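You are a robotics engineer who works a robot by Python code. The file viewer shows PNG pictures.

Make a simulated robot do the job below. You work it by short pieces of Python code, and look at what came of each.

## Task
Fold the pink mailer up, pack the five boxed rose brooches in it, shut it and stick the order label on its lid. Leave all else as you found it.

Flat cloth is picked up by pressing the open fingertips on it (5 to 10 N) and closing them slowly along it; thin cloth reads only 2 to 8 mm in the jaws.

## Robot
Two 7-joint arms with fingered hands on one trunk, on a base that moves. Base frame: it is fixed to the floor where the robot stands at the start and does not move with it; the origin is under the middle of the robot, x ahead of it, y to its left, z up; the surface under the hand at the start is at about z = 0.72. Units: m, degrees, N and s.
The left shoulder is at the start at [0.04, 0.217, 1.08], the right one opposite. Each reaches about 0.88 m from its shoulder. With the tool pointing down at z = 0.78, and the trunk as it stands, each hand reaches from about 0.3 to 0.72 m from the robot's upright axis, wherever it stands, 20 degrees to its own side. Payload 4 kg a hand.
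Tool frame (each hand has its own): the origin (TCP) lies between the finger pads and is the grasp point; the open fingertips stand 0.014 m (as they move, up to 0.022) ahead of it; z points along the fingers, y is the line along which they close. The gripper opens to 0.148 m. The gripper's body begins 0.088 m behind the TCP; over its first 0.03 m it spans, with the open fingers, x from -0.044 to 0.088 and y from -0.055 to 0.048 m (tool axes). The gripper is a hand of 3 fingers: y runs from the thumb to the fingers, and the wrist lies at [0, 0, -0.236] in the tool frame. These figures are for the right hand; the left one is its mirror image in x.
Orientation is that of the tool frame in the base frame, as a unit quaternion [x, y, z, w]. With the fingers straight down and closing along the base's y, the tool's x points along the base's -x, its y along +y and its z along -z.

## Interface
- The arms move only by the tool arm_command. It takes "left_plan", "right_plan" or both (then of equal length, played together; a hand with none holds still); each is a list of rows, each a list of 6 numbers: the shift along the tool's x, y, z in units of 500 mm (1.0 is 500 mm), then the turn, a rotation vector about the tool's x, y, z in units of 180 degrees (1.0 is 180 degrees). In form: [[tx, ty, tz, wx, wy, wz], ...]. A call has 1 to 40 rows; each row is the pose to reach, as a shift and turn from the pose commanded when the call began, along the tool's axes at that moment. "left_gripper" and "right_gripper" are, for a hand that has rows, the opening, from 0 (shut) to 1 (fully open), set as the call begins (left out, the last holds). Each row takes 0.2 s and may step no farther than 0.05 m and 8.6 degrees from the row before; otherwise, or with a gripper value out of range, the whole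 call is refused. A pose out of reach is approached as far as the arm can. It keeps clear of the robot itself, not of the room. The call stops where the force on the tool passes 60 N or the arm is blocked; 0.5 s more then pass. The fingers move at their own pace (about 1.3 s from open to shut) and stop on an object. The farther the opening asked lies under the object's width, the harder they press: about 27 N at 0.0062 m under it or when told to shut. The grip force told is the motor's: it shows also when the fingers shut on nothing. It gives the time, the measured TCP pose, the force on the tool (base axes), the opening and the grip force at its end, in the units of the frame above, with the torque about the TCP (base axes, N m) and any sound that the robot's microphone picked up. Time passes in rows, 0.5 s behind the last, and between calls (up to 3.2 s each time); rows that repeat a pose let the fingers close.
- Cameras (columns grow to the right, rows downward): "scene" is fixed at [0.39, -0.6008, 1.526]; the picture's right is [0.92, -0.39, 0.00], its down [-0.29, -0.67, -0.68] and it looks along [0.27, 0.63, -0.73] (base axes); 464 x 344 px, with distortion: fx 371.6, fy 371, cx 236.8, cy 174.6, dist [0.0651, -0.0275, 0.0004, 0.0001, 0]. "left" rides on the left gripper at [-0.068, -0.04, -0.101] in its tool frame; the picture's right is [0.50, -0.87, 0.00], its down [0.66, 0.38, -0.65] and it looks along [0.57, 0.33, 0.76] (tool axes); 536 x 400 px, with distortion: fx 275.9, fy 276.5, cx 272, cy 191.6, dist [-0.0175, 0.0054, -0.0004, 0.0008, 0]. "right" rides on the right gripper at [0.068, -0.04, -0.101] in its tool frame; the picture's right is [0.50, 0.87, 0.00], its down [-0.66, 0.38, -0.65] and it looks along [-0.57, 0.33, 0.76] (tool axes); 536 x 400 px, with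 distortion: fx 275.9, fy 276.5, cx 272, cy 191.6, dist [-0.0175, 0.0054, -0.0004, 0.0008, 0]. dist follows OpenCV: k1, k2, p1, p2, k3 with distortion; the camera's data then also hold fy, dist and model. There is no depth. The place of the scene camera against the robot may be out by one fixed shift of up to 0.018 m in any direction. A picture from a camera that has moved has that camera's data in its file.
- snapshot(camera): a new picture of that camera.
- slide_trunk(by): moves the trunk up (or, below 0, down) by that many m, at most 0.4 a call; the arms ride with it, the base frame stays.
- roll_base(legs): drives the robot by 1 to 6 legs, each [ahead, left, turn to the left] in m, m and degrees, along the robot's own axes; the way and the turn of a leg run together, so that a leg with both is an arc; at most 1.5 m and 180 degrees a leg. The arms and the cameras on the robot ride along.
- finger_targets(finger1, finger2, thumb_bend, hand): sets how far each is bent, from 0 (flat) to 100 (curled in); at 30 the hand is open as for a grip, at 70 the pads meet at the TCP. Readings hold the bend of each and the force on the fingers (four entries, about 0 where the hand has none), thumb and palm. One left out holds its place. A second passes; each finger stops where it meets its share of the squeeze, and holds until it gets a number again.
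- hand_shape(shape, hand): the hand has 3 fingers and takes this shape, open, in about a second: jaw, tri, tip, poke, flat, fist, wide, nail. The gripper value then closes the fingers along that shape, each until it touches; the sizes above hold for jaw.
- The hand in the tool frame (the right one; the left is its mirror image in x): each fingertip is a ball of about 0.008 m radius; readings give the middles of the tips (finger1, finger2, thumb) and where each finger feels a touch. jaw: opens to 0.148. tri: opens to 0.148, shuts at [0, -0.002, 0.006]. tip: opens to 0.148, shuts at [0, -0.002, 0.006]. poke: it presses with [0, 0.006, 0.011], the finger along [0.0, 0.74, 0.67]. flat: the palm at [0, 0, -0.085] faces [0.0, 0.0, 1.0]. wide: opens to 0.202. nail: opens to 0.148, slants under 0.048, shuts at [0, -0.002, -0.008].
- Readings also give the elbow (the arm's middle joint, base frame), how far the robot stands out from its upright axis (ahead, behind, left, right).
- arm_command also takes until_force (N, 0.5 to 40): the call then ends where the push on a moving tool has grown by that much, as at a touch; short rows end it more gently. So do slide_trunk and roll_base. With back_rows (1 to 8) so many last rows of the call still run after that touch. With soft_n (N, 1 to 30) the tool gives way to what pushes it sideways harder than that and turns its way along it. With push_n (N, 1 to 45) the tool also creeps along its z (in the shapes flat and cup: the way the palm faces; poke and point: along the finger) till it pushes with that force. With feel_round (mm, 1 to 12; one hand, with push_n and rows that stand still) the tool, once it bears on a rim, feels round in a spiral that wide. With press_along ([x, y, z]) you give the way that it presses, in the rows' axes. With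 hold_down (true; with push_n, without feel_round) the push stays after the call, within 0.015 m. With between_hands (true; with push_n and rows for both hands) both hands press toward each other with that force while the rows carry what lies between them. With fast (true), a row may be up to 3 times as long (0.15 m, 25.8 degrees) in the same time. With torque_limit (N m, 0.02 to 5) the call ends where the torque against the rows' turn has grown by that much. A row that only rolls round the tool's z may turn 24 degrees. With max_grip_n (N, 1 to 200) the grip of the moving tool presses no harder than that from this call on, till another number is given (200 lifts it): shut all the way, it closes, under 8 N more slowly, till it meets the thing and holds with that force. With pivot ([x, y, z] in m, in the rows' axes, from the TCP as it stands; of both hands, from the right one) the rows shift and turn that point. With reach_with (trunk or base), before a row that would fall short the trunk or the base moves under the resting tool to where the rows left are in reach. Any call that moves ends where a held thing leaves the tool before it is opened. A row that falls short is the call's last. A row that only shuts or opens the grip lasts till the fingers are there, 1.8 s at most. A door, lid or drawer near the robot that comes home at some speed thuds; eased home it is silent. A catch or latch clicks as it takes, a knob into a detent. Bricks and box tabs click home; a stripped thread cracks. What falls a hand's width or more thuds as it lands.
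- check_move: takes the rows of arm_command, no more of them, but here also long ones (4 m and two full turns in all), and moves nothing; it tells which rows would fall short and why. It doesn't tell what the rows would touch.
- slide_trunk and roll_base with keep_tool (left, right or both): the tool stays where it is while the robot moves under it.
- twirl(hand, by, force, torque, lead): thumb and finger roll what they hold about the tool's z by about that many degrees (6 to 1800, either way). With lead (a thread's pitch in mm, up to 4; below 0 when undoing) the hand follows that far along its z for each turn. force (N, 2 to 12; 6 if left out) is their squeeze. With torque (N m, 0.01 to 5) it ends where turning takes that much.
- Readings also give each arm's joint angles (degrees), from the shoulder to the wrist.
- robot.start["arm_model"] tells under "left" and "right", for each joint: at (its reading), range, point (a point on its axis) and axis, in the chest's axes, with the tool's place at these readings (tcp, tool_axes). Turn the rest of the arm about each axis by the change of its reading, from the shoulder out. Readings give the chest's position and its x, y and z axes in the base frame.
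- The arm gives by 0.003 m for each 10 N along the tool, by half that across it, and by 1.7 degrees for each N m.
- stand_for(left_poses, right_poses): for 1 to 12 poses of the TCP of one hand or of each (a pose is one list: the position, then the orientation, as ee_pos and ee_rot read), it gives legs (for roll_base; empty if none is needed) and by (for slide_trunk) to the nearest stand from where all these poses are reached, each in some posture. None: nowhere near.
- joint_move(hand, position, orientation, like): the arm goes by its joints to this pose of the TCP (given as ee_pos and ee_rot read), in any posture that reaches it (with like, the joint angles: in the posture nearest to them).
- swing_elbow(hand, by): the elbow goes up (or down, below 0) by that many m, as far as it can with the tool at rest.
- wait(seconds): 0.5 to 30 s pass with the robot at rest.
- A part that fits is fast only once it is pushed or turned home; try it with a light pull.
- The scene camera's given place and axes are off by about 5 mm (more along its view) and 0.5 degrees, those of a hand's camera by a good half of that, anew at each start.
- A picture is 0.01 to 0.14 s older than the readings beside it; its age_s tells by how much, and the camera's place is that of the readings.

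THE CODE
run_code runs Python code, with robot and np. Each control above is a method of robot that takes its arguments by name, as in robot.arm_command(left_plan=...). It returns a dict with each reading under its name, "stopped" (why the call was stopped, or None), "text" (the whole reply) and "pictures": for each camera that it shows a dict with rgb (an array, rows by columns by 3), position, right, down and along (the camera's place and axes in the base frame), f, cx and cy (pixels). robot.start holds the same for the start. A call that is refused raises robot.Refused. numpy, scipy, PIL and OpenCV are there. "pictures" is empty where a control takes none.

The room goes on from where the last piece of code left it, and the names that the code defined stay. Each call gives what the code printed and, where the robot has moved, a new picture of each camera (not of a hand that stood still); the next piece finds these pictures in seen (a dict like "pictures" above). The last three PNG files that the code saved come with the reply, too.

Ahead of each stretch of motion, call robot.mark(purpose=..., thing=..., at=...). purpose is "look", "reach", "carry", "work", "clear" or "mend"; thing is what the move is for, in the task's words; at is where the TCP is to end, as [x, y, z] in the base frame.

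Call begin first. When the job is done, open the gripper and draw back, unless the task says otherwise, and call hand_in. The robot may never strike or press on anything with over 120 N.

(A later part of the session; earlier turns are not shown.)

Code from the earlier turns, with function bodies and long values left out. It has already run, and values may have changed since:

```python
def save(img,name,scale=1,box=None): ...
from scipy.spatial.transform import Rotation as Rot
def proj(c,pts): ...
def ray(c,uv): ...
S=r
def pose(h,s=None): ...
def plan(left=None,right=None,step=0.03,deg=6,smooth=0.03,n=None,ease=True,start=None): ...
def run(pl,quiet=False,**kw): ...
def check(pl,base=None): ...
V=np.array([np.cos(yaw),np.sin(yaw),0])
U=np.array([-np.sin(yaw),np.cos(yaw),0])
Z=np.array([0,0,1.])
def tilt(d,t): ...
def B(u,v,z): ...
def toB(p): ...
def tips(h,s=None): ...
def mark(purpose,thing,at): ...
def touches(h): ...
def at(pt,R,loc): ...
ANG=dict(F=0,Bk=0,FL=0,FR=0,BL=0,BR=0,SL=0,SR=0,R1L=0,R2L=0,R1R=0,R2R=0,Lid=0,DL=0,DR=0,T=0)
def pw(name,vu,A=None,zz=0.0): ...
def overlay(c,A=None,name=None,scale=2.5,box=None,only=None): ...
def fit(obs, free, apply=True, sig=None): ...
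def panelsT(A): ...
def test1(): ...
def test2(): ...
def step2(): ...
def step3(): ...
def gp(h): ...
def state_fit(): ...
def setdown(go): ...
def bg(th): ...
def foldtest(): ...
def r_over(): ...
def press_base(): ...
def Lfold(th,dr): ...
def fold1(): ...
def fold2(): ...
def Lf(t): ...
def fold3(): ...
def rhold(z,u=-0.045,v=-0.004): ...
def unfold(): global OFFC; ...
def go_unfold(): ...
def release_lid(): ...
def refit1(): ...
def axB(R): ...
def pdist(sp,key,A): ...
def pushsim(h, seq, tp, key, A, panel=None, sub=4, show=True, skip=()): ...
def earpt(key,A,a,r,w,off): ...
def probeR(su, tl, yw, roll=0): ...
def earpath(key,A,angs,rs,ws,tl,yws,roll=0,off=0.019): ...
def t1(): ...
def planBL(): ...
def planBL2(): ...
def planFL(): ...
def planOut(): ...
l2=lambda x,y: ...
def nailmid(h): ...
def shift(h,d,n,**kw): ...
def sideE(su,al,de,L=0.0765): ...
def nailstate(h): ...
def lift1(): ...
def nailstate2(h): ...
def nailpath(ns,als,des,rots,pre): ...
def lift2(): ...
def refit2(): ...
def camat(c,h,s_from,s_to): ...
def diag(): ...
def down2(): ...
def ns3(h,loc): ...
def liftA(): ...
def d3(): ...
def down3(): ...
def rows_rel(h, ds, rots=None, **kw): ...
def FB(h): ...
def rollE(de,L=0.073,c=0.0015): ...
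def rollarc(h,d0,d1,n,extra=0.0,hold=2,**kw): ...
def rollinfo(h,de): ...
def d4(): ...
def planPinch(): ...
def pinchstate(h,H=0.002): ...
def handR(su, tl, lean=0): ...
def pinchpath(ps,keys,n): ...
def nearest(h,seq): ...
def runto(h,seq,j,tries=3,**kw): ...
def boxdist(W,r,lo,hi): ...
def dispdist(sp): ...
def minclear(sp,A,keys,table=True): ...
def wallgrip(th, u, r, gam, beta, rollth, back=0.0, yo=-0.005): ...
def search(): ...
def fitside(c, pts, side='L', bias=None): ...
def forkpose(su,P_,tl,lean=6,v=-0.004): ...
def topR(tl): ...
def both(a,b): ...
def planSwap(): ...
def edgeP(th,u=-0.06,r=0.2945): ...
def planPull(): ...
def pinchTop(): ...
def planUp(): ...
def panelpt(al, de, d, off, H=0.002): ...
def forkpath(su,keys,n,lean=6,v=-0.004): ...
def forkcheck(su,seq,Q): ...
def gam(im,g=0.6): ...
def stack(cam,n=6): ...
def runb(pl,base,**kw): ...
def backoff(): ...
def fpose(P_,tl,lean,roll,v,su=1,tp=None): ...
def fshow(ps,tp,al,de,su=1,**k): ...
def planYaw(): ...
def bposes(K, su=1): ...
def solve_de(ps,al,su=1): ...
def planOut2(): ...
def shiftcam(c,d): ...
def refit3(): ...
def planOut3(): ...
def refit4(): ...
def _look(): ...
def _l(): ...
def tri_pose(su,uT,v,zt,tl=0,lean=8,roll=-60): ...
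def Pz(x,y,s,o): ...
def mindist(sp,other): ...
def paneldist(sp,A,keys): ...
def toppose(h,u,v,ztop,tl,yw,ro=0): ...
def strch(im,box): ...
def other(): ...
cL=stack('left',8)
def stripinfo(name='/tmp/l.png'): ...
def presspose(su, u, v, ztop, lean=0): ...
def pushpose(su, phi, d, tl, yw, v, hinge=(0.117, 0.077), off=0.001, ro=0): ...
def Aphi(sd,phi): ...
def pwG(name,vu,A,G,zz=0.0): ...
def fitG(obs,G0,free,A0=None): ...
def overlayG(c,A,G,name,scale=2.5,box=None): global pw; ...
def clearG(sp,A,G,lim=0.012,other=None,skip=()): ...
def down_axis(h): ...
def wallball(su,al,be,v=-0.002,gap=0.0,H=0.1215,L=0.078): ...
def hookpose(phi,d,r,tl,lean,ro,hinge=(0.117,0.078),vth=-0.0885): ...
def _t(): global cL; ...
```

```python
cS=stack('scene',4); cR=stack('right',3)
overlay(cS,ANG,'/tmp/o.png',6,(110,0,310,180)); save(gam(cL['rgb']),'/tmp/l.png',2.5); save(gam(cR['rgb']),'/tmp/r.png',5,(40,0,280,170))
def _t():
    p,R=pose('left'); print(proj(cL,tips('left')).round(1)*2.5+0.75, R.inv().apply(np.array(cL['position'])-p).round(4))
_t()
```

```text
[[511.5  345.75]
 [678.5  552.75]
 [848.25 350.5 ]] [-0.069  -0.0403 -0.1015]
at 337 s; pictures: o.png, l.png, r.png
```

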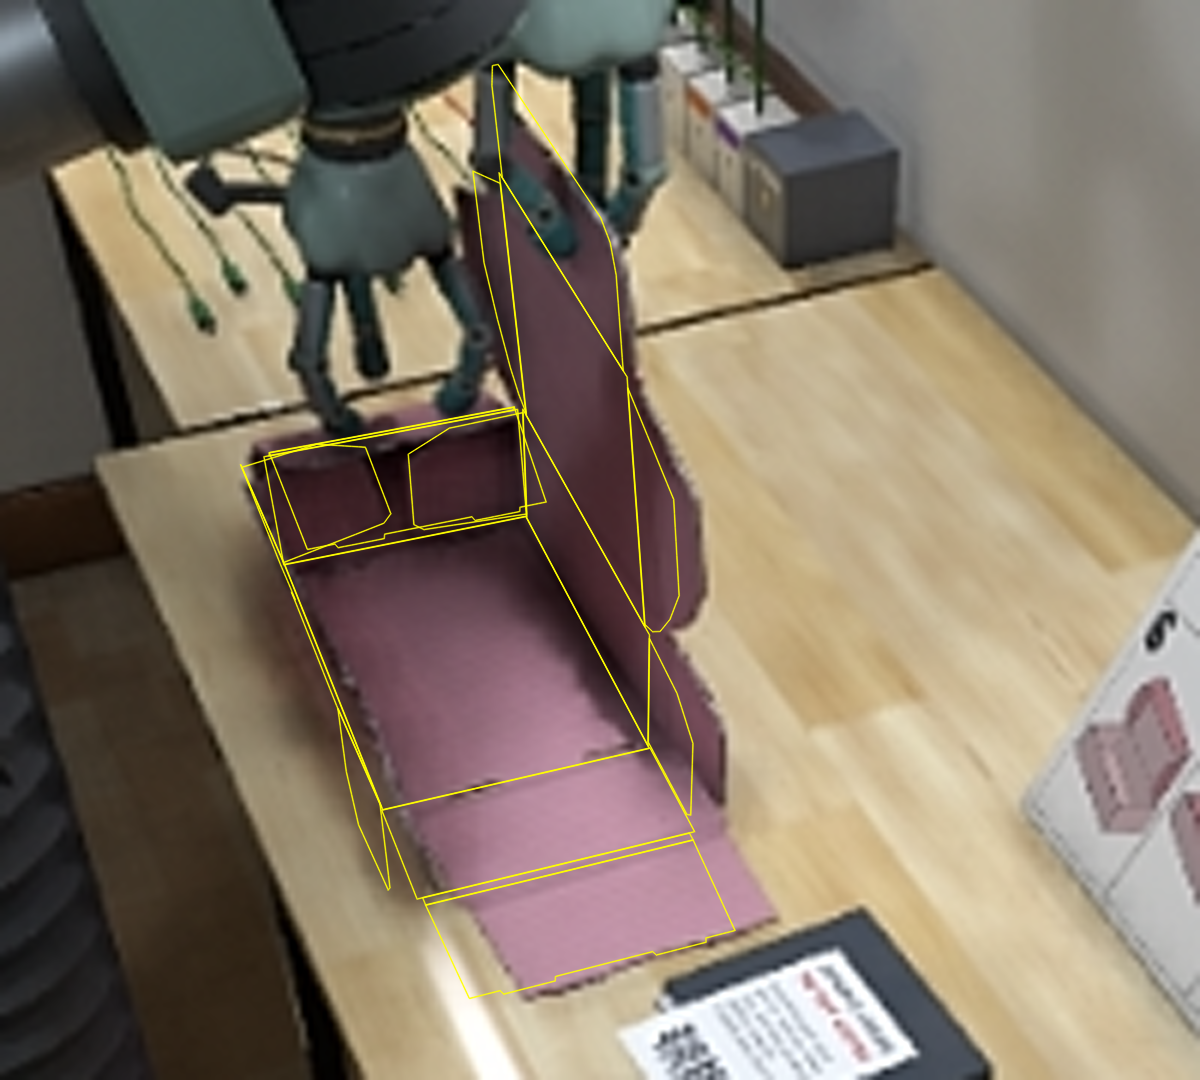

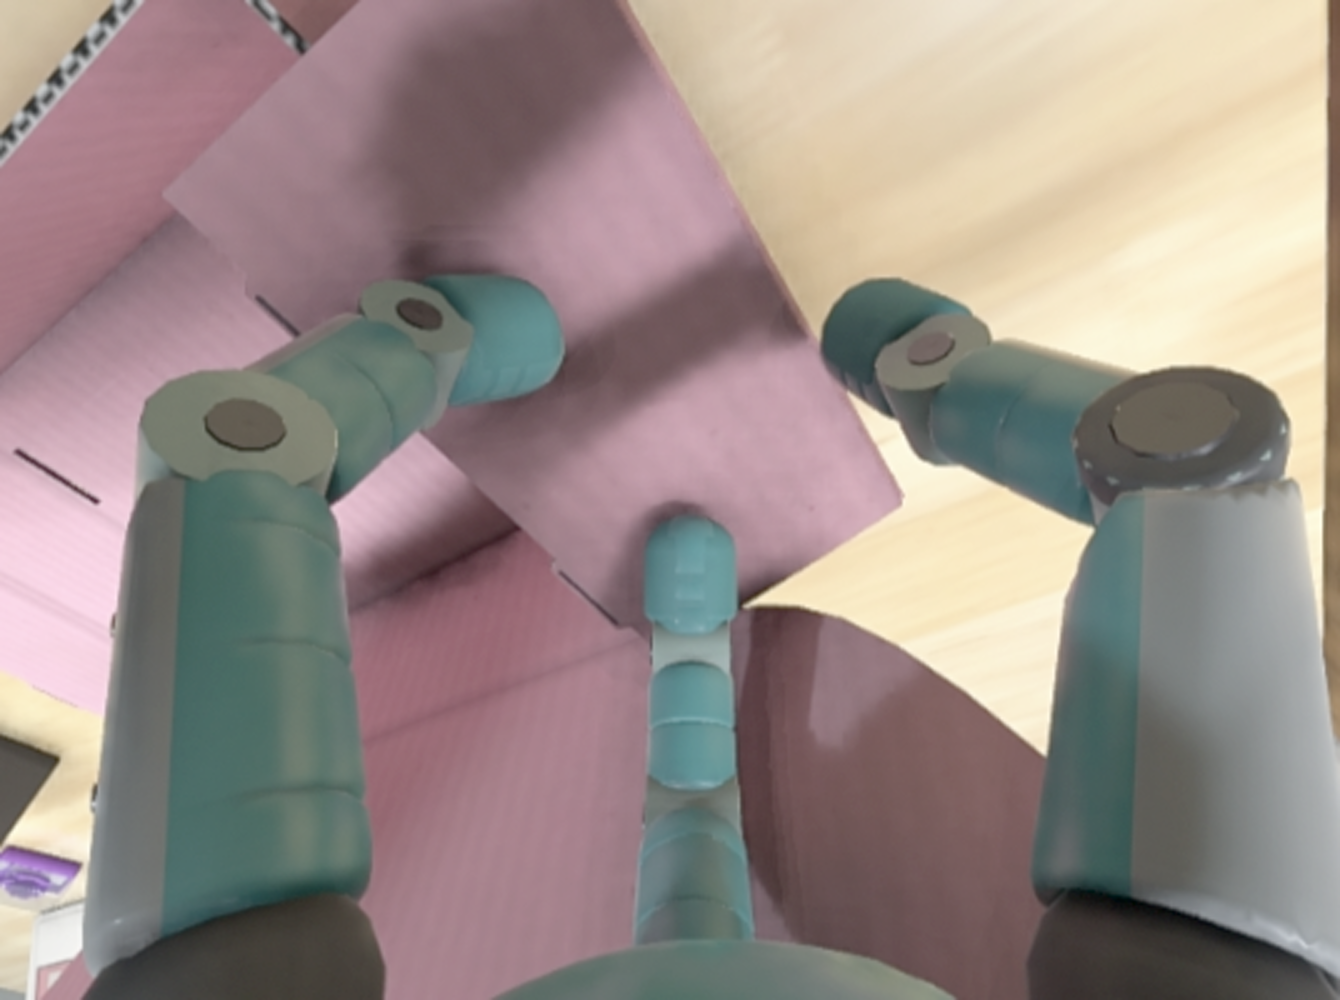

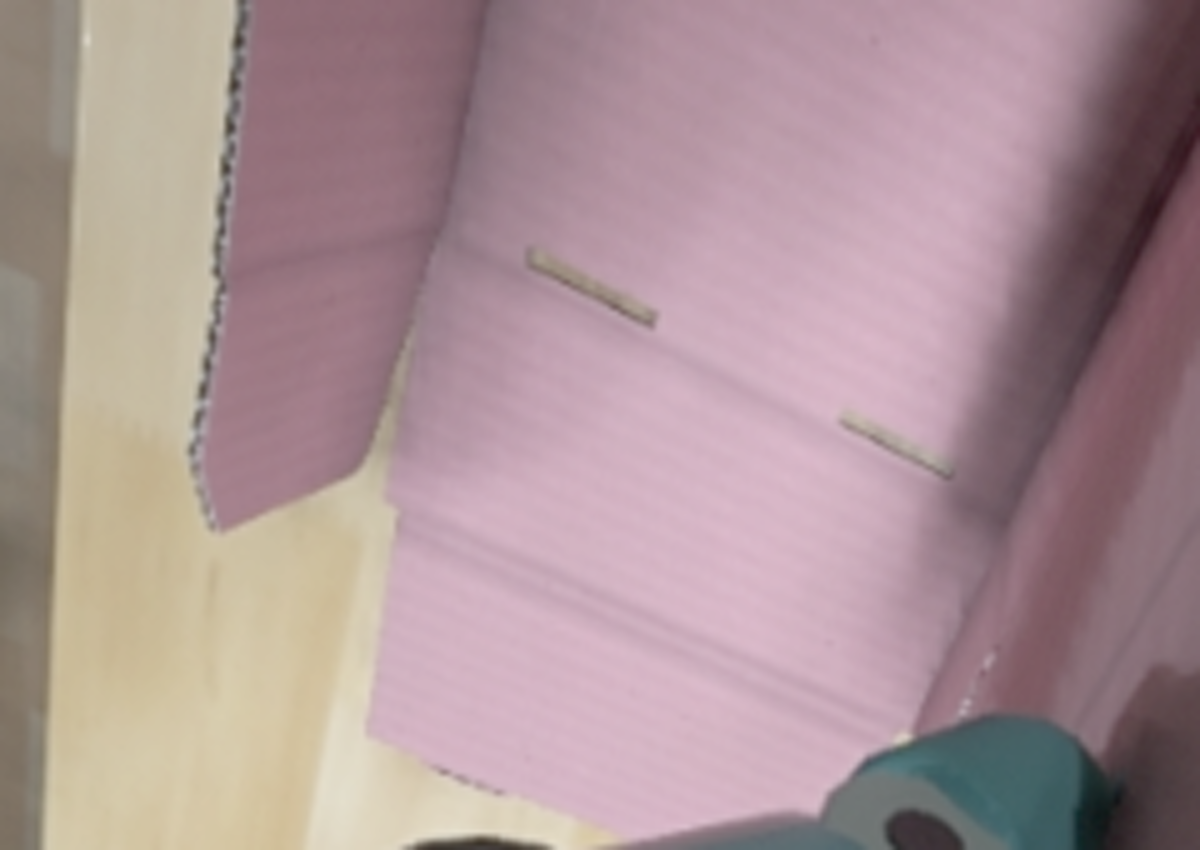

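```python
def Lfix(c): return dict(c,position=np.array(c['position'])-0.0022*np.array(c['right']))
def _t():
    s=lambda x,y:Pz(x,y,6,(110,0)); a=lambda x,y:Pz(x,y,2.5,(0,0)); b=lambda x,y:Pz(x,y,5,(40,0)); c=Lfix(cL)
    ANG.update(SL=57,R1L=44,R2L=64)
    obs=[(cS,s(525,998),'R2R',(-0.071,-0.275)),(cS,s(780,917),'R2R',(0.071,-0.275)),(cS,s(478,786),'base',(-0.0405,-0.116)),(cS,s(608,752),'base',(0.0405,-0.116)),
         (cR,b(592,288),'base',(-0.0405,-0.116)),(cR,b(897,446),'base',(0.0405,-0.116)),(cR,b(368,733),'R2R',(-0.071,-0.275)),(cR,b(230,275),'F',(-0.152,-0.1185)),
         (c,a(163,193),'R2L',(-0.071,0.275),-0.0018),(c,a(900,498),'R2L',(0.074,0.2015),-0.0018),(c,a(620,0),'R2L',[(0.074,0.2015),(-0.074,0.2015)],-0.0018),(c,a(247,293),'R2L',(-0.054,0.278),-0.0018),(c,a(555,567),'R2L',(0.027,0.278),-0.0018),
         (c,a(0,165),'F',[(-0.152,0.1185),(-0.152,0.014)]),(c,a(350,608),'base',[(0.0765,0.1),(0.0765,-0.1)]),(c,a(515,530),'base',[(0.0765,0.1),(0.0765,-0.1)]),(c,a(0,375),'base',[(-0.0765,0.1),(-0.0765,-0.1)]),(c,a(57,477),'base',(-0.0405,-0.116))][:-1]
    fit(obs,['x','y','yaw','SL','R2L','F'])
    print(toB(pw('R2L',[(0.03,0.278),(0.03,0.2015),(-0.03,0.2015)],ANG,-0.0018)).round(4),touches('left'))
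    T=panelsT(ANG)['R2L']; print([(np.linalg.inv(T)@np.r_[t[1],t[0],t[2],1])[:3].round(4) for t in touches('left')[:2]])
    overlay(dict(c,rgb=gam(cL['rgb'])),ANG,'/tmp/l.png',2.5)
    # ridge by rays cut with the plane through the touches
    t=np.array([B(*x) for x in touches('left')[:2]]); n=pw('R2L',[(0,0.25)],ANG,-0.01)[0]-pw('R2L',[(0,0.25)],ANG,0)[0]; n/=np.linalg.norm(n)
    for q in ((900,498),(620,0),(163,193),(555,567)):
        d=ray(c,[a(*q)])[0]; o=c['position']; print(q,toB(o+d*((t.mean(0)-o)@n)/(d@n)).round(4))
_t()
```

```text
fit [0.65   0.4478] 1.93 {'SL': 49.5, 'R2L': 65.2, 'F': 79.3} res [-0.5  0.6 -0.2  0.7 -0.8  1.5  0.4  0.7  1.1 -0.2  0.7 -0.7  0.7 -2.
 -0.6  0.2  0.7 -1.3 -1.3 -0.4  1.3 -0.1 -1.  -0.2  1.5  0.4  2.6  2.1
 -0.3]
[[ 0.0982  0.03    0.0924]
 [ 0.1695  0.03    0.0647]
 [ 0.1695 -0.03    0.0647]] [array([ 0.1257, -0.0191,  0.0822]), array([0.1225, 0.0348, 0.0826]), None]
[array([-0.0191,  0.2487, -0.0022]), array([ 0.0348,  0.2518, -0.0014])]
(900, 498) [0.17   0.075  0.0645]
(620, 0) [ 0.1701 -0.0522  0.0645]
(163, 193) [ 0.1005 -0.0708  0.0916]
(555, 567) [0.0989 0.0262 0.0922]
at 337 s; pictures: l.png
```

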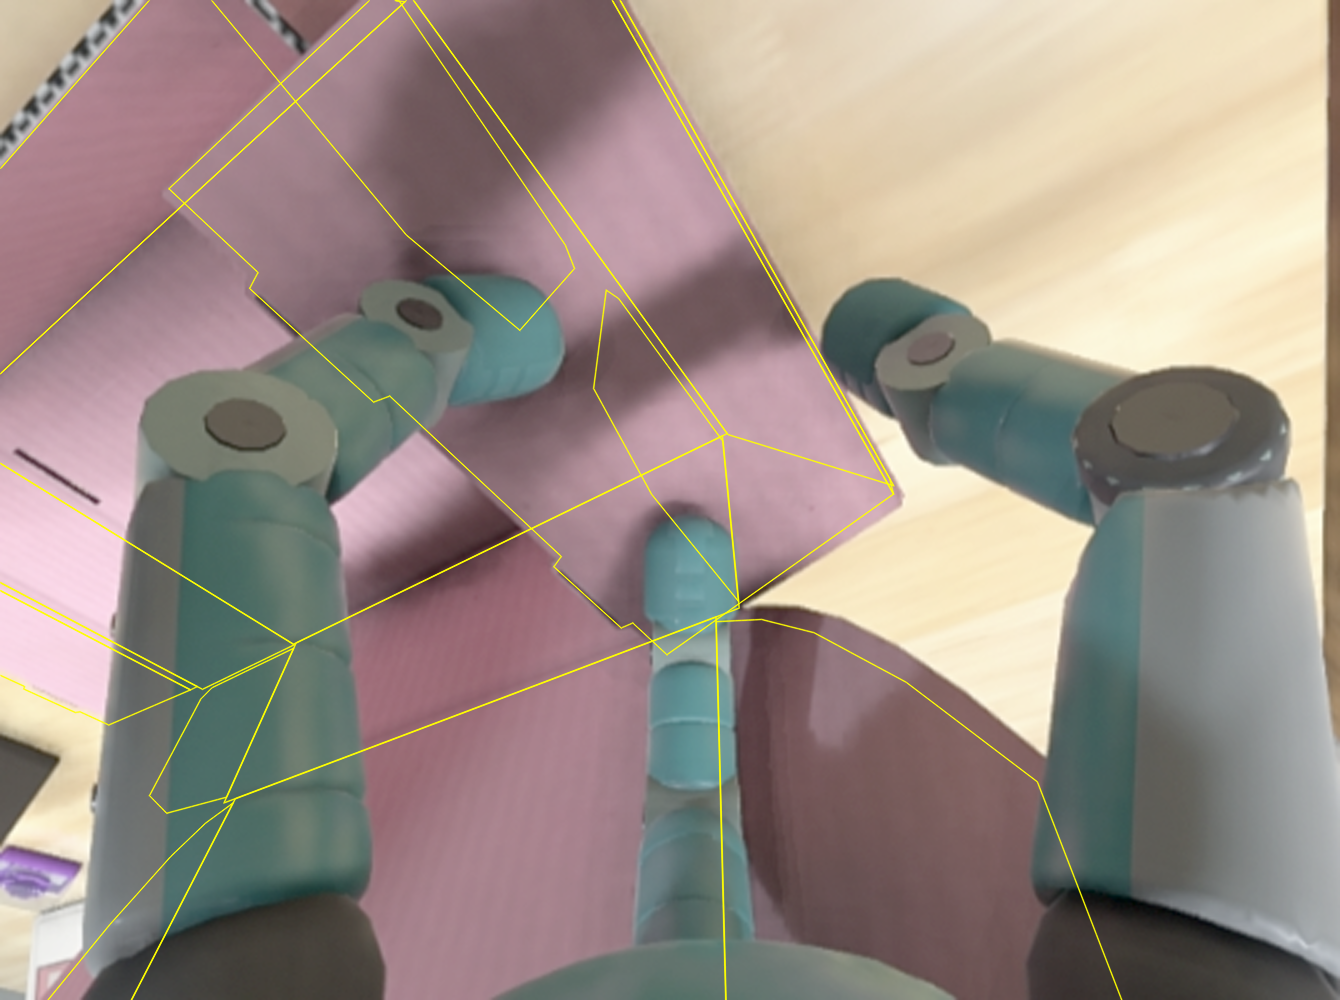

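```python
cs=stack('scene'); cl=Lfix(stack('left')); cr=stack('right')
save(cs['rgb'],'s.png',3); save(cl['rgb'],'l.png',2); save(cr['rgb'],'r.png',2)
print(S['text'])
```

```text
t: 336.8
left_ee_pos: [0.6551, 0.593, 0.8188]
left_ee_rot: [1.0, 0.0, -0.001, 0.003]
left_force: [-0.6, -0.2, 4.5]
left_moment: [-0.09, -0.03, 0.02]
left_gripper_width: 0.053
left_gripper_force: 0.0
left_shape: jaw
left_bend: [55.0, 56.0, 56.0]
left_finger forces: [2.0, 2.4, 0.0, 0.0, 0.1, 0.0]
left_fingertips: [[-0.0302, 0.0167, 0.007], [0.0295, 0.017, 0.0054], [0.0002, -0.0349, 0.006]]
left_touch: [[-0.0284, 0.0201, 0.0148], [0.0256, 0.0215, 0.0143], -]
left_joint angles: [62.3, 27.6, -63.7, 107.1, 121.7, -137.8, 33.1]
left_elbow: [0.5384, 0.8379, 0.9815]
right_ee_pos: [0.7246, 0.4182, 0.9881]
right_ee_rot: [0.704, 0.71, 0.002, 0.0]
right_force: [-0.2, -3.7, 6.3]
right_still pressing with: 7
right_moment: [-0.03, -0.04, 0.06]
right_gripper_width: 0.0049
right_gripper_force: 18.0
right_shape: jaw
right_bend: [71.0, 71.0, 67.0]
right_finger forces: [0.0, 0.0, 0.0, 0.1, 16.9, 0.0]
right_fingertips: [[0.0038, 0.0021, 0.0044], [-0.0059, 0.002, 0.0045], [0.0001, -0.0109, 0.0047]]
right_touch: [-, -, [-0.0006, -0.0057, 0.0049]]
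right_joint angles: [108.2, 16.7, -100.7, 82.7, 141.0, -105.2, 96.2]
right_elbow: [0.5743, 0.1829, 1.2337]
left joints allow a turn about the tool's z of: [220.0, -150.0]
trunk travel left (down, up): [-0.297, 0.209]
robot x, y, heading: [0.1934, 0.4754, -0.4]
stands out: [0.592, 0.276, 0.434, 0.364]
chest position: [0.1953, 0.4757, 1.1245]
chest axes: [[1.0, -0.0048, -0.0039], [0.0048, 1.0, 0.0002], [0.0039, -0.0002, 1.0]]
at 337 s; pictures: s.png, l.png, r.png
```

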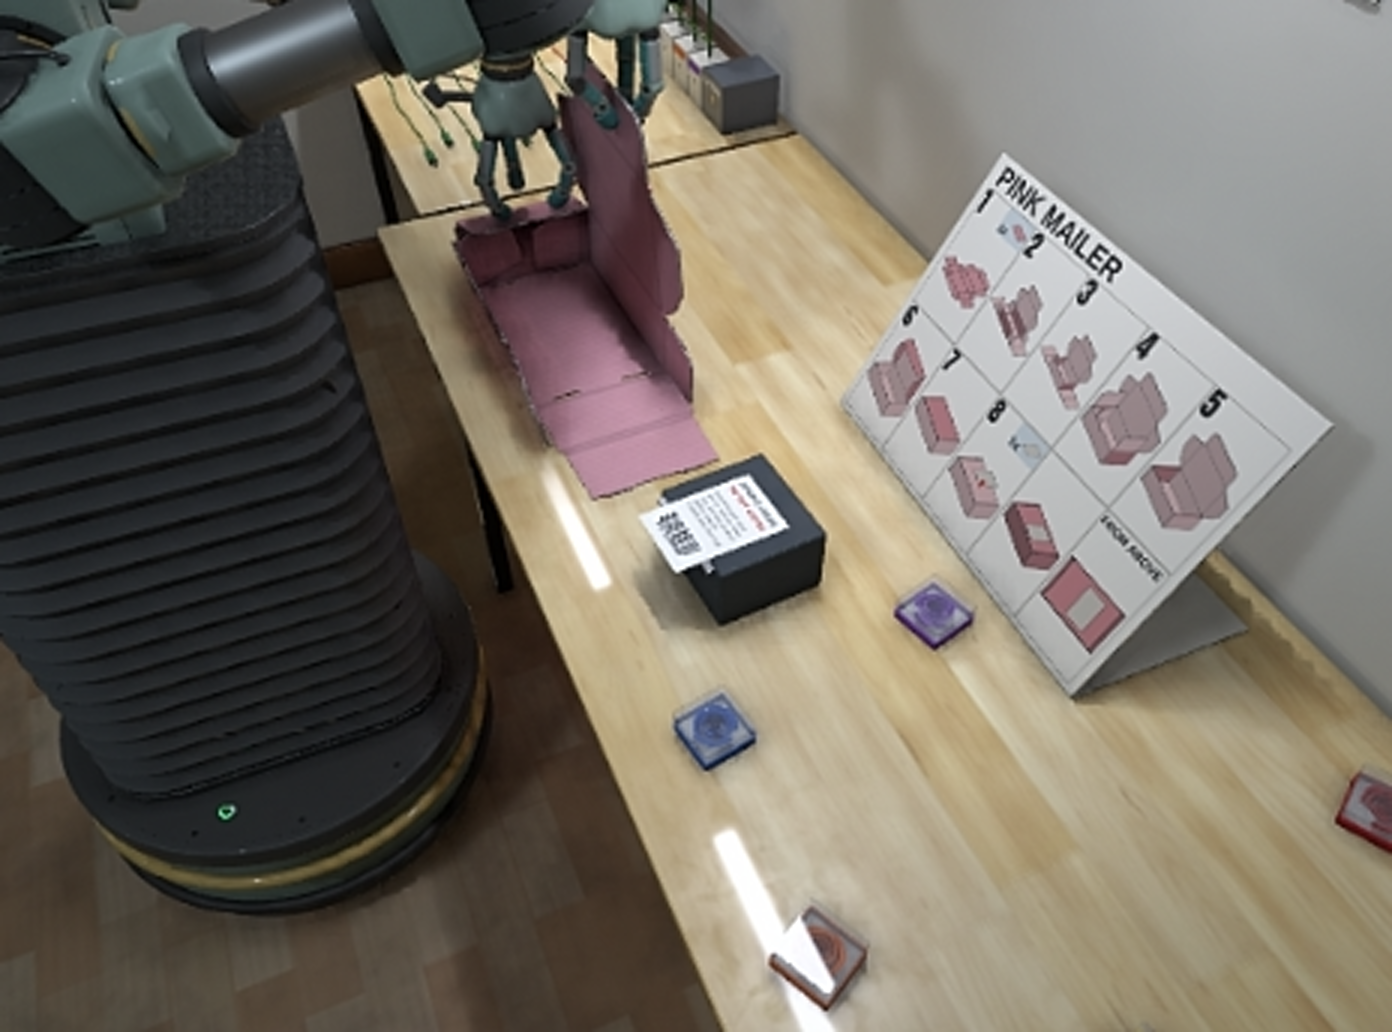

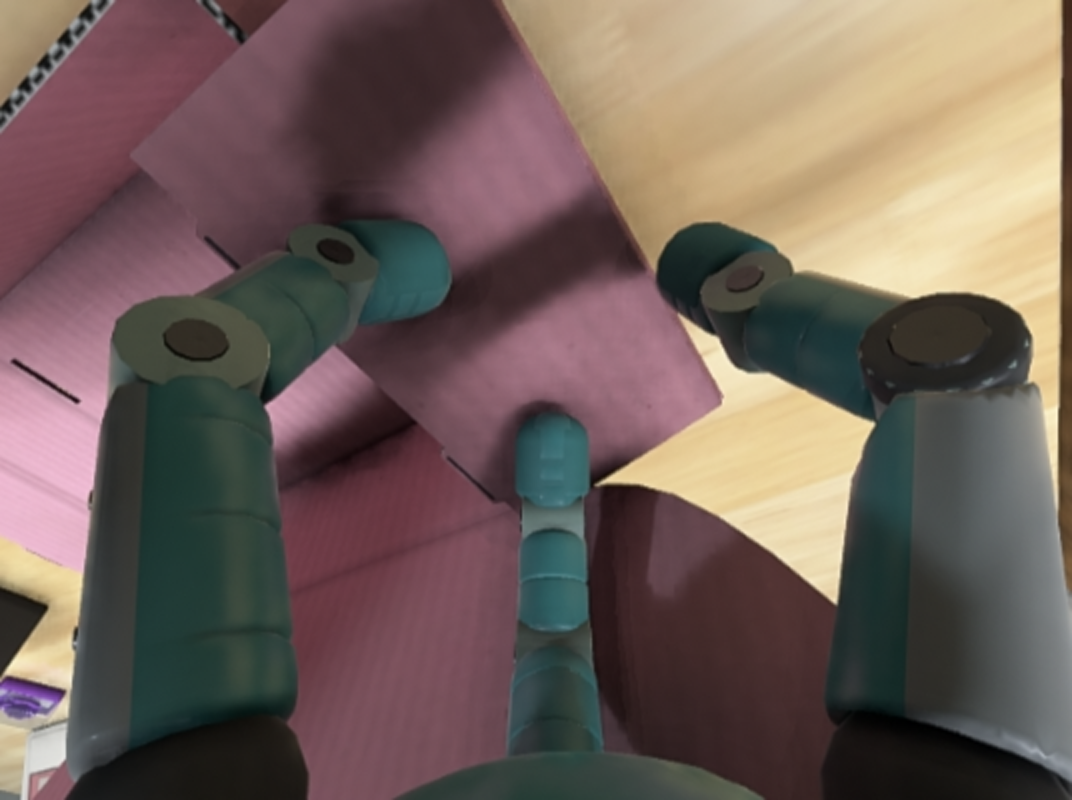

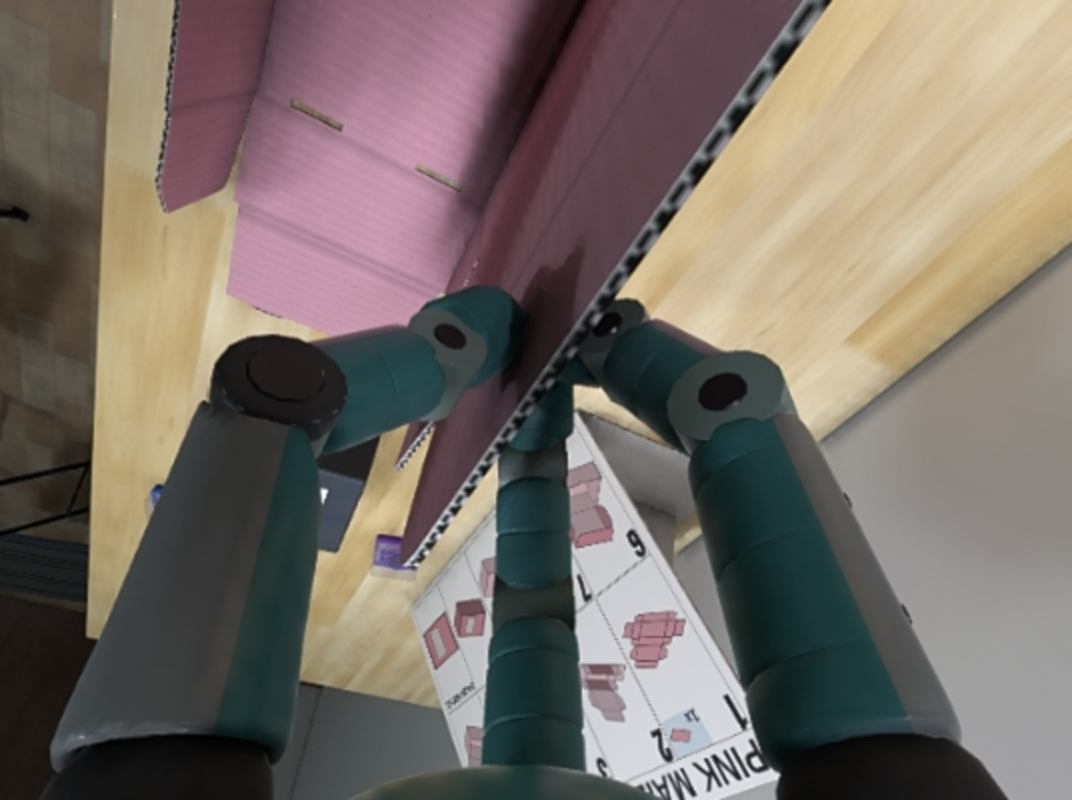

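```python
RL=tilt(-U,0)
def ballpose(su,u,z,v=0.008,r=0.034): return at(B(su*u,v,z),tilt(-su*U,0),(0,0.5*r,0.006))
print(toB(tips('left')).round(4))
pl=plan(left=[ballpose(1,0.134,0.107),ballpose(1,0.160,0.101),ballpose(1,0.177,0.083)],step=0.014,smooth=0.01)
print(len(pl['left'])); check(pl)
mark('mend','left side wall of the pink mailer',pl['left'][-1][0])
r=run(pl)
print(toB(tips('left')).round(4),FB('right'))
cl=Lfix(stack('left')); cs=stack('scene')
overlay(cl,None,'l.png',2,None,['SL','R1L','R2L','base','F','Bk'])
overlay(cs,None,'s.png',6,(110,0,310,180))
```

```text
[[ 0.1292 -0.0208  0.09  ]
 [ 0.1269  0.0389  0.0914]
 [ 0.1798  0.0114  0.0906]]
5
every row is in reach
left fingertips at the last pose, as now bent (base frame): [[0.622, 0.625, 0.803], [0.681, 0.627, 0.804], [0.65, 0.678, 0.804]]
t 338.4 stopped: None {}
  left pos [0.6522, 0.6427, 0.809] F [0.2, -0.4, -1.0] M [0.0, -0.01, -0.02] w 0.0523 gf 0.0 ff [0.0, 0.0, 0.0, 0.0, 0.1, 0.1] q [58.8, 34.0, -60.7, 109.7, 120.4, -137.7, 30.0]
   | right_touch: [-, -, [-0.0002, -0.0069, 0.0052]]
   | left joints allow a turn about the tool's z of: [210.0, -160.0]
[[ 0.1781 -0.0214  0.0798]
 [ 0.1762  0.0383  0.0814]
 [ 0.2296  0.0091  0.0812]] [-2.4 -0.4  6.7]
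at 338 s; pictures: scene, left, l.png, s.png
```

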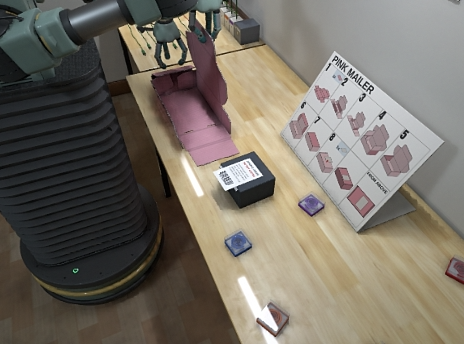

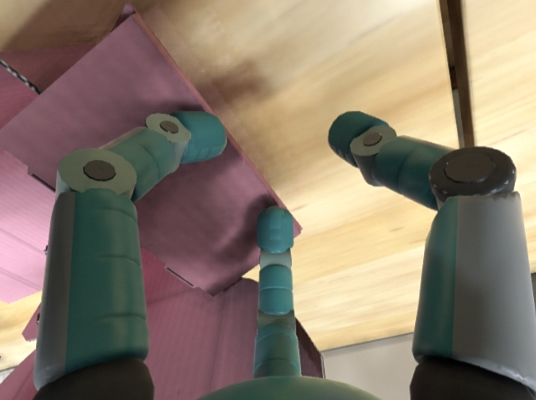

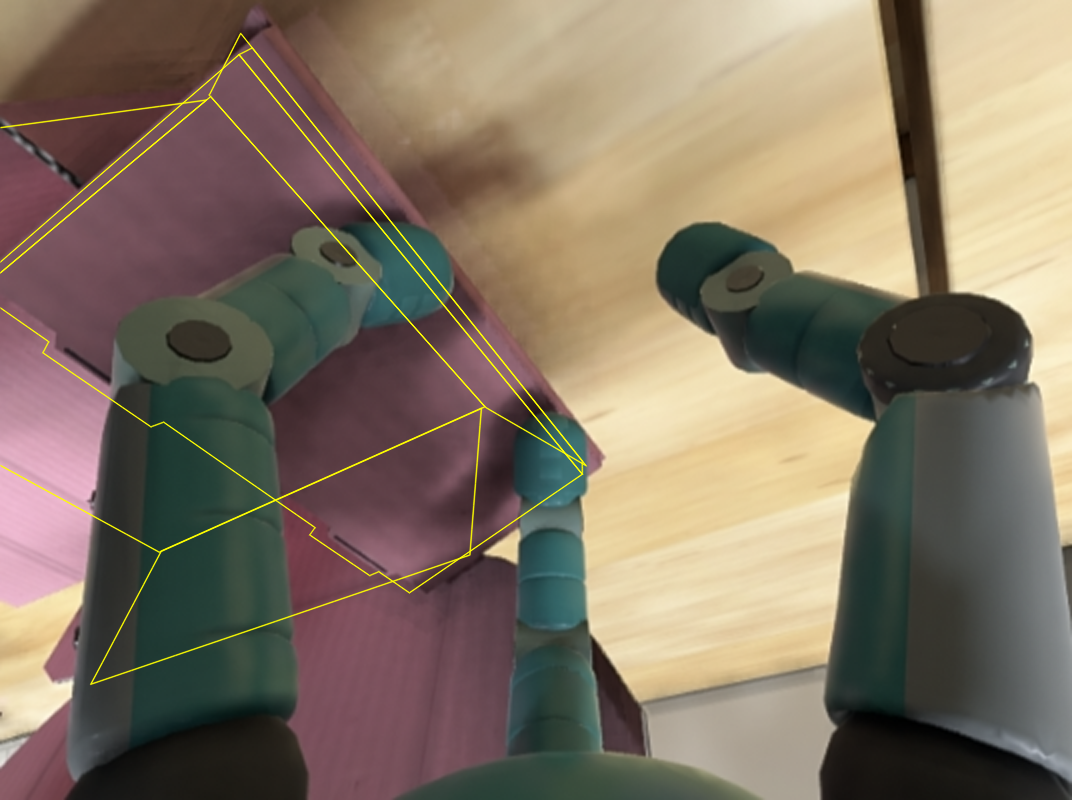

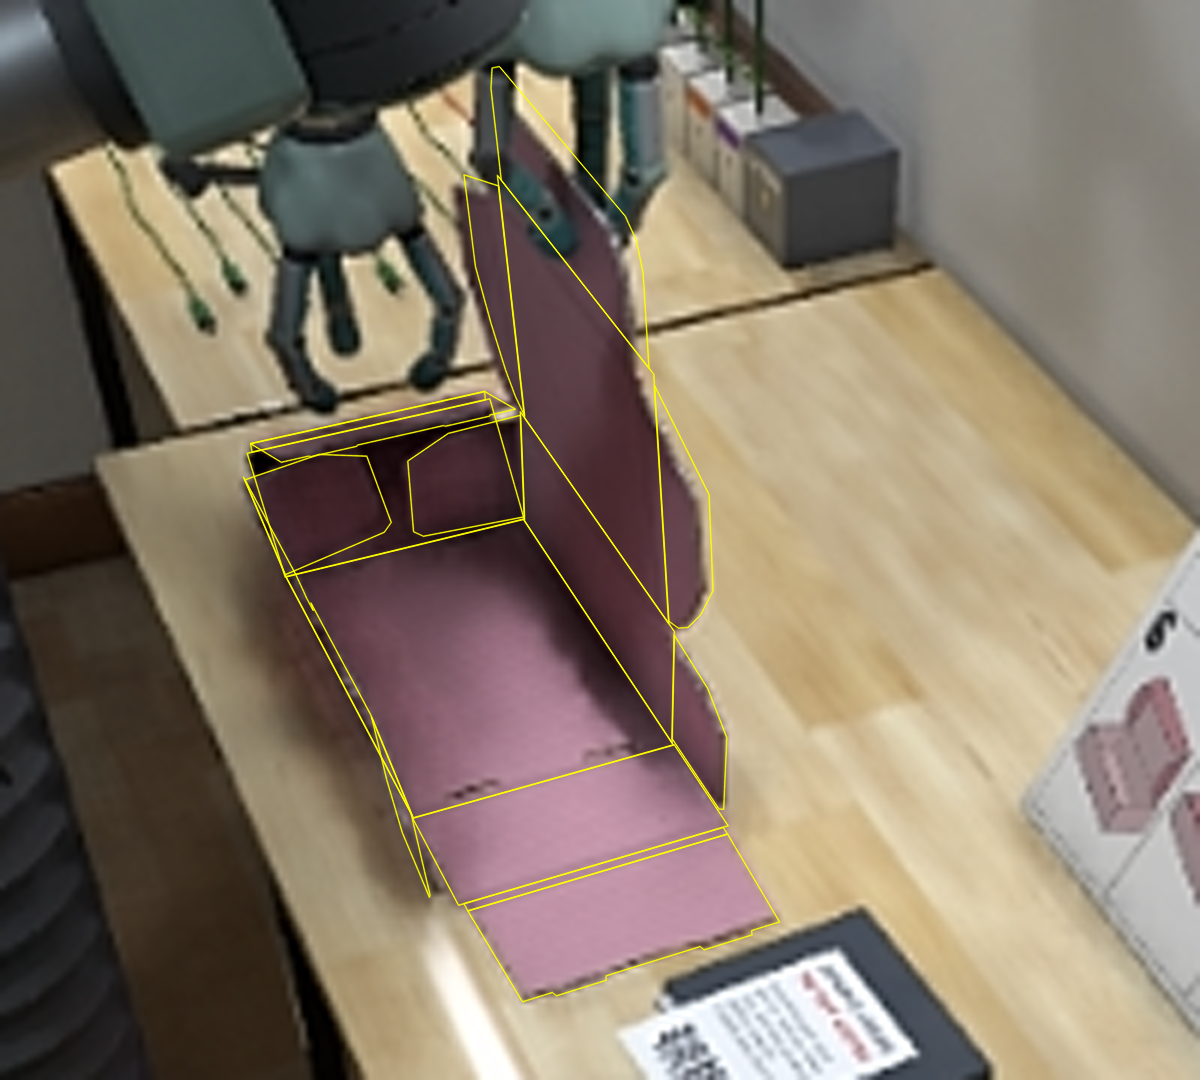

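```python
g=gam(cl['rgb'],0.7) if 'gam' in globals() else cl['rgb']
save(g,'a.png',8,(95,0,175,60)); save(g,'b.png',8,(250,170,330,260)); save(g,'c.png',5,(0,120,240,310))
```

```text
at 338 s; pictures: a.png, b.png, c.png
```

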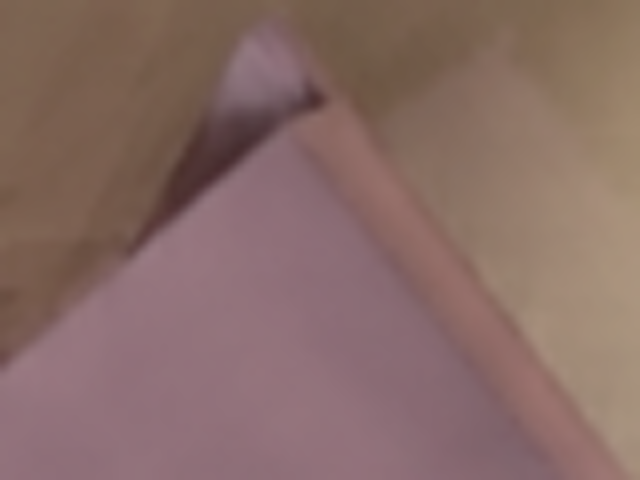

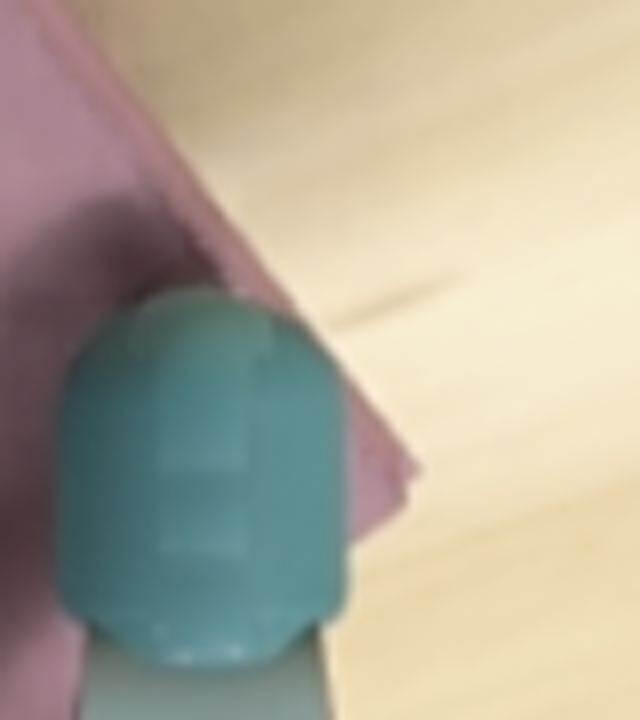

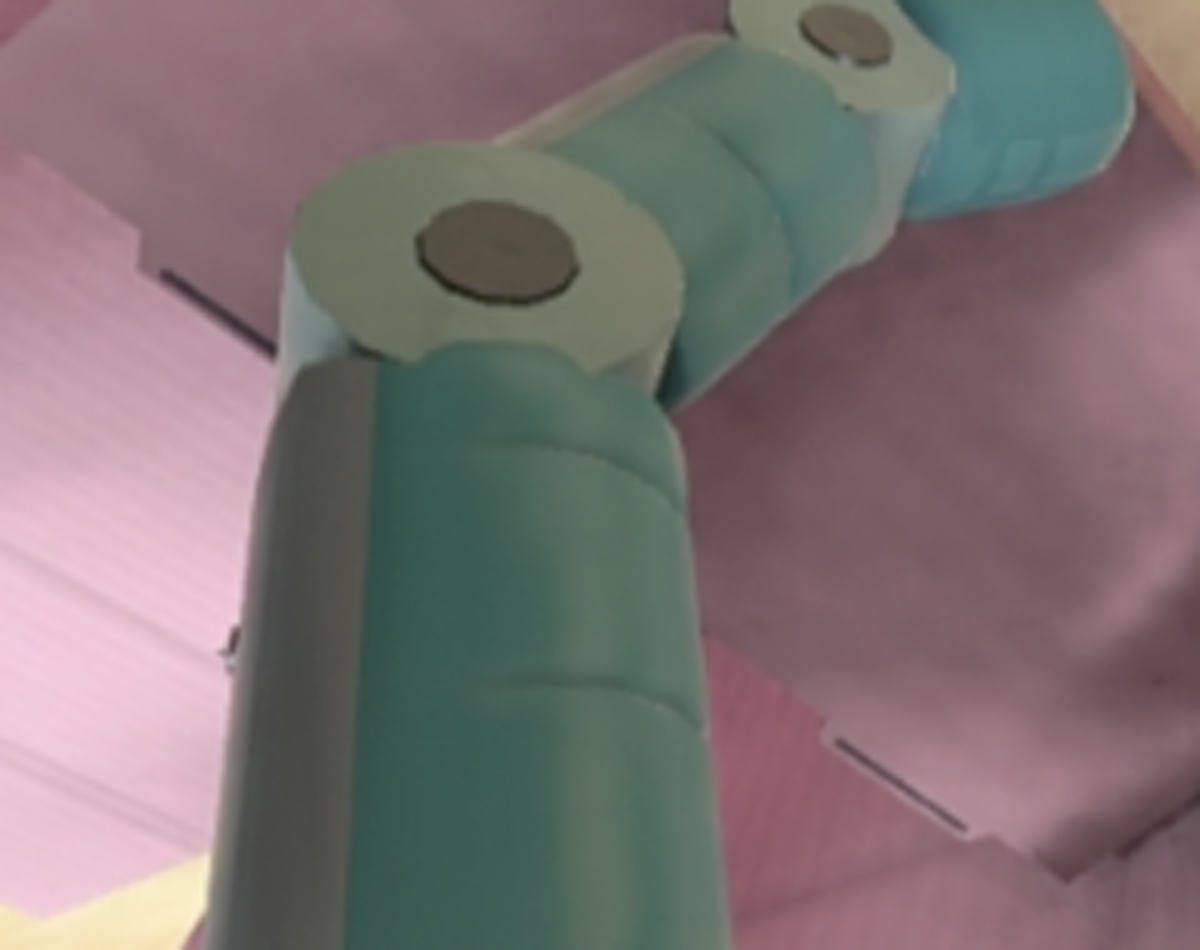

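```python
def _f():
    a=lambda x,y:Pz(x,y,8,(95,0)); b=lambda x,y:Pz(x,y,8,(250,170)); c=lambda x,y:Pz(x,y,5,(0,120))
    zz=-0.0018
    obs=[(cl,a(290,125),'R2L',(-0.074,0.2015),zz),(cl,b(403,510),'R2L',(0.074,0.2015),zz),(cl,a(275,18),'SL',(-0.077,0.1955),zz),(cl,b(424,466),'SL',(0.077,0.1955),zz),
     (cl,c(1068,882),'R2L',(0.071,0.275),zz),(cl,c(138,232),'R2L',(-0.055,0.275),zz),(cl,c(140,272),'R2L',(-0.054,0.278),zz),(cl,c(822,738),'R2L',(0.027,0.278),zz),(cl,c(970,842),'R2L',(0.054,0.278),zz)]
    fit(obs,['SL','R1L','R2L'],apply=False)
    fit(obs,['SL','R1L','R2L','x','yaw'],apply=False)
    fit(obs,['SL','R1L','R2L','x','y','yaw'],apply=False)
    for o in obs:
        v=ray(cl,[o[1]])[0]; p0=toB(cl['position']); d=np.array([v@U,v@V,v[2]])
        print(o[2],o[3],'at v:',(p0+d*(o[3][0]-p0[1])/d[1]).round(4),' z=.0645:',(p0+d*(0.0645-p0[2])/d[2]).round(4))
    print(toB(cl['position']))
    return obs
obsL=_f()
```

```text
fit [0.65   0.4478] 1.93 {'SL': 45.7, 'R1L': 29.4, 'R2L': 79.3} res [ 1.   1.5 -1.4 -1.7  3.5  5.6 -4.4 -2.5 -0.1  1.1  2.8  0.7 -0.8 -1.3
 -1.   0.5 -0.4  0.5]
fit [0.6505 0.4478] 2.36 {'SL': 45.5, 'R1L': 29.9, 'R2L': 78.8} res [-1.1 -0.1 -1.  -3.   1.5  4.  -4.  -3.8  0.6  0.6  1.8  0.3 -1.8 -1.6
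 -0.8  0.1  0.1  0.1]
fit [0.6502 0.4541] 2.36 {'SL': 49.7, 'R1L': 29.8, 'R2L': 78.0} res [-1.9 -1.   1.6  0.5  1.8  1.9 -0.7 -0.9  0.5  0.7  1.7  0.5 -1.8 -1.6
 -0.9  0.  -0.   0. ]
R2L (-0.074, 0.2015) at v: [ 0.1778 -0.074   0.067 ]  z=.0645: [ 0.1767 -0.0742  0.0645]
R2L (0.074, 0.2015) at v: [0.1761 0.074  0.0631]  z=.0645: [0.1767 0.0725 0.0645]
SL (-0.077, 0.1955) at v: [ 0.1815 -0.077   0.0694]  z=.0645: [ 0.1794 -0.0776  0.0645]
SL (0.077, 0.1955) at v: [0.1773 0.077  0.0563]  z=.0645: [0.1807 0.0684 0.0645]
R2L (0.071, 0.275) at v: [0.1087 0.071  0.092 ]  z=.0645: [0.0737 0.109  0.0645]
R2L (-0.055, 0.275) at v: [ 0.0927 -0.055   0.0809]  z=.0645: [ 0.0716 -0.0539  0.0645]
R2L (-0.054, 0.278) at v: [ 0.114  -0.054   0.1003]  z=.0645: [ 0.0663 -0.0506  0.0645]
R2L (0.027, 0.278) at v: [0.1069 0.027  0.094 ]  z=.0645: [0.0679 0.0549 0.0645]
R2L (0.054, 0.278) at v: [0.1064 0.054  0.0938]  z=.0645: [0.0676 0.09   0.0645]
[ 0.2316 -0.0624  0.1886]
at 338 s; pictures: none, as the robot has not moved
```

```python
ANG.update(SL=46.5,R1L=29.5,R2L=79)
mark('work','left side wall of the pink mailer',ballpose(1,0.117,0.088)[0])
r=rows_rel('left',[(-0.0004*i,0,-0.003*i) for i in range(1,5)],until_force=2.0)
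print(toB(tips('left')).round(4),touches('left'),FB('left'),FB('right'))
```

```text
t 339.8 stopped: stopped in row 4 (left hand): the force on the tool changed by as much as was asked; the commanded pose now lies on the row's line, as far along as the tool got {}
  left pos [0.6527, 0.6411, 0.8024] F [0.2, -1.2, 0.4] M [-0.02, 0.01, 0.04] w 0.0528 gf 0.1 ff [0.1, 0.0, 0.1, 0.0, 0.1, 0.0] q [57.7, 33.6, -60.5, 109.2, 118.8, -137.2, 29.1]
   | right_touch: [-, -, [0.0002, -0.0063, 0.0042]]
   | left joints allow a turn about the tool's z of: [210.0, -160.0]
   | stopped in row 4 (left hand): the force on the tool changed by as much as was asked; the commanded pose now lies on the row's line, as far along as the tool got
[[ 0.1765 -0.021   0.0732]
 [ 0.176   0.0391  0.0745]
 [ 0.228   0.0095  0.0746]] [] [-1.2  0.2  0.4] [-2.7 -0.4  6.9]
at 340 s; pictures: scene, left
```

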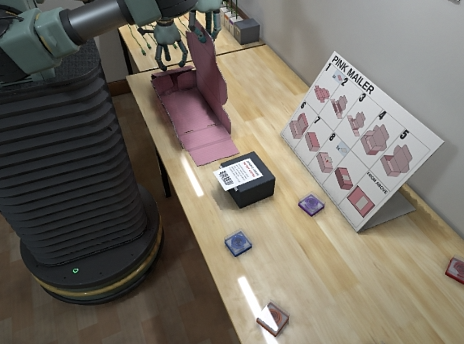

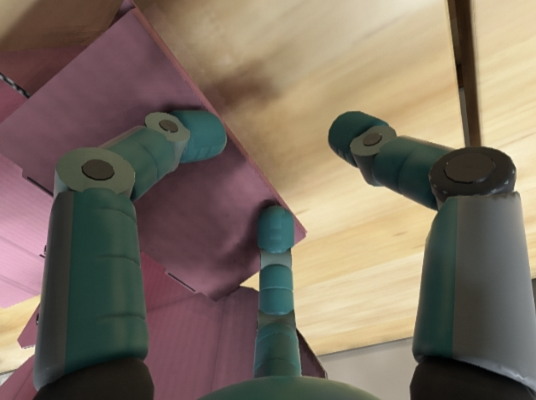

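```python
def carry_c(D,ridge=(0.176,0.063),H=(0.1215,-0.001),s0=0.004,sl=25.0):
    # ball centre when the wall has risen by D degrees
    a=np.radians(D); Rm=np.array([[np.cos(a),-np.sin(a)],[np.sin(a),np.cos(a)]]); rg=np.array(H)+Rm@(np.array(ridge)-H)
    roll=min(a,s0/0.008); s=s0-0.008*roll; t=np.radians(sl)-roll; ps=np.radians(sl)-a
    return rg+s*np.array([-np.cos(ps),np.sin(ps)])+0.008*np.array([np.sin(t),np.cos(t)])
for D in range(0,50,5): print(D,carry_c(D).round(4))
def _f():
    c0=carry_c(0); ds=[(-0.0005,0,-0.001),(-0.001,0,-0.002),(-0.001,0,-0.002)]
    for D in (2,5,9,13,16):
        d=carry_c(D)-c0; ds.append((d[0]-0.001,0,d[1]-0.002))
    ds.append(ds[-1])
    rows_rel('left',ds,push_n=3.5,press_along=down_axis('left'),hold_down=True)
    print(toB(tips('left')).round(4),touches('left'),FB('left'),FB('right'))
_f()
```

```text
0 [0.1758 0.0719]
5 [0.1698 0.0762]
10 [0.1636 0.0799]
15 [0.1571 0.0831]
20 [0.1503 0.0859]
25 [0.1433 0.088 ]
30 [0.1362 0.0897]
35 [0.1289 0.0907]
40 [0.1216 0.091 ]
45 [0.1143 0.0908]
t 342.3 stopped: None {}
  left pos [0.6526, 0.6214, 0.8103] F [-1.0, 6.4, 11.7] M [-0.18, 0.08, -0.06] w 0.0537 gf 0.1 ff [7.6, 4.7, 0.0, 0.0, 0.1, 0.0] q [60.2, 31.4, -62.6, 108.3, 119.8, -136.6, 31.1]
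   | left_touch: [[-0.0273, 0.021, 0.0151], [0.0263, 0.0215, 0.0141], -]
   | right_touch: [-, -, [0.0001, -0.0052, 0.0054]]
   | left joints allow a turn about the tool's z of: [220.0, -150.0]
[[ 0.1554 -0.0216  0.0818]
 [ 0.155   0.0373  0.0827]
 [ 0.2083  0.0087  0.0824]] [array([ 0.1525, -0.0188,  0.0731]), array([0.1519, 0.0348, 0.0742]), None] [ 6.4 -0.8 11.7] [-2.3  0.2  6.2]
at 342 s; pictures: scene, left
```

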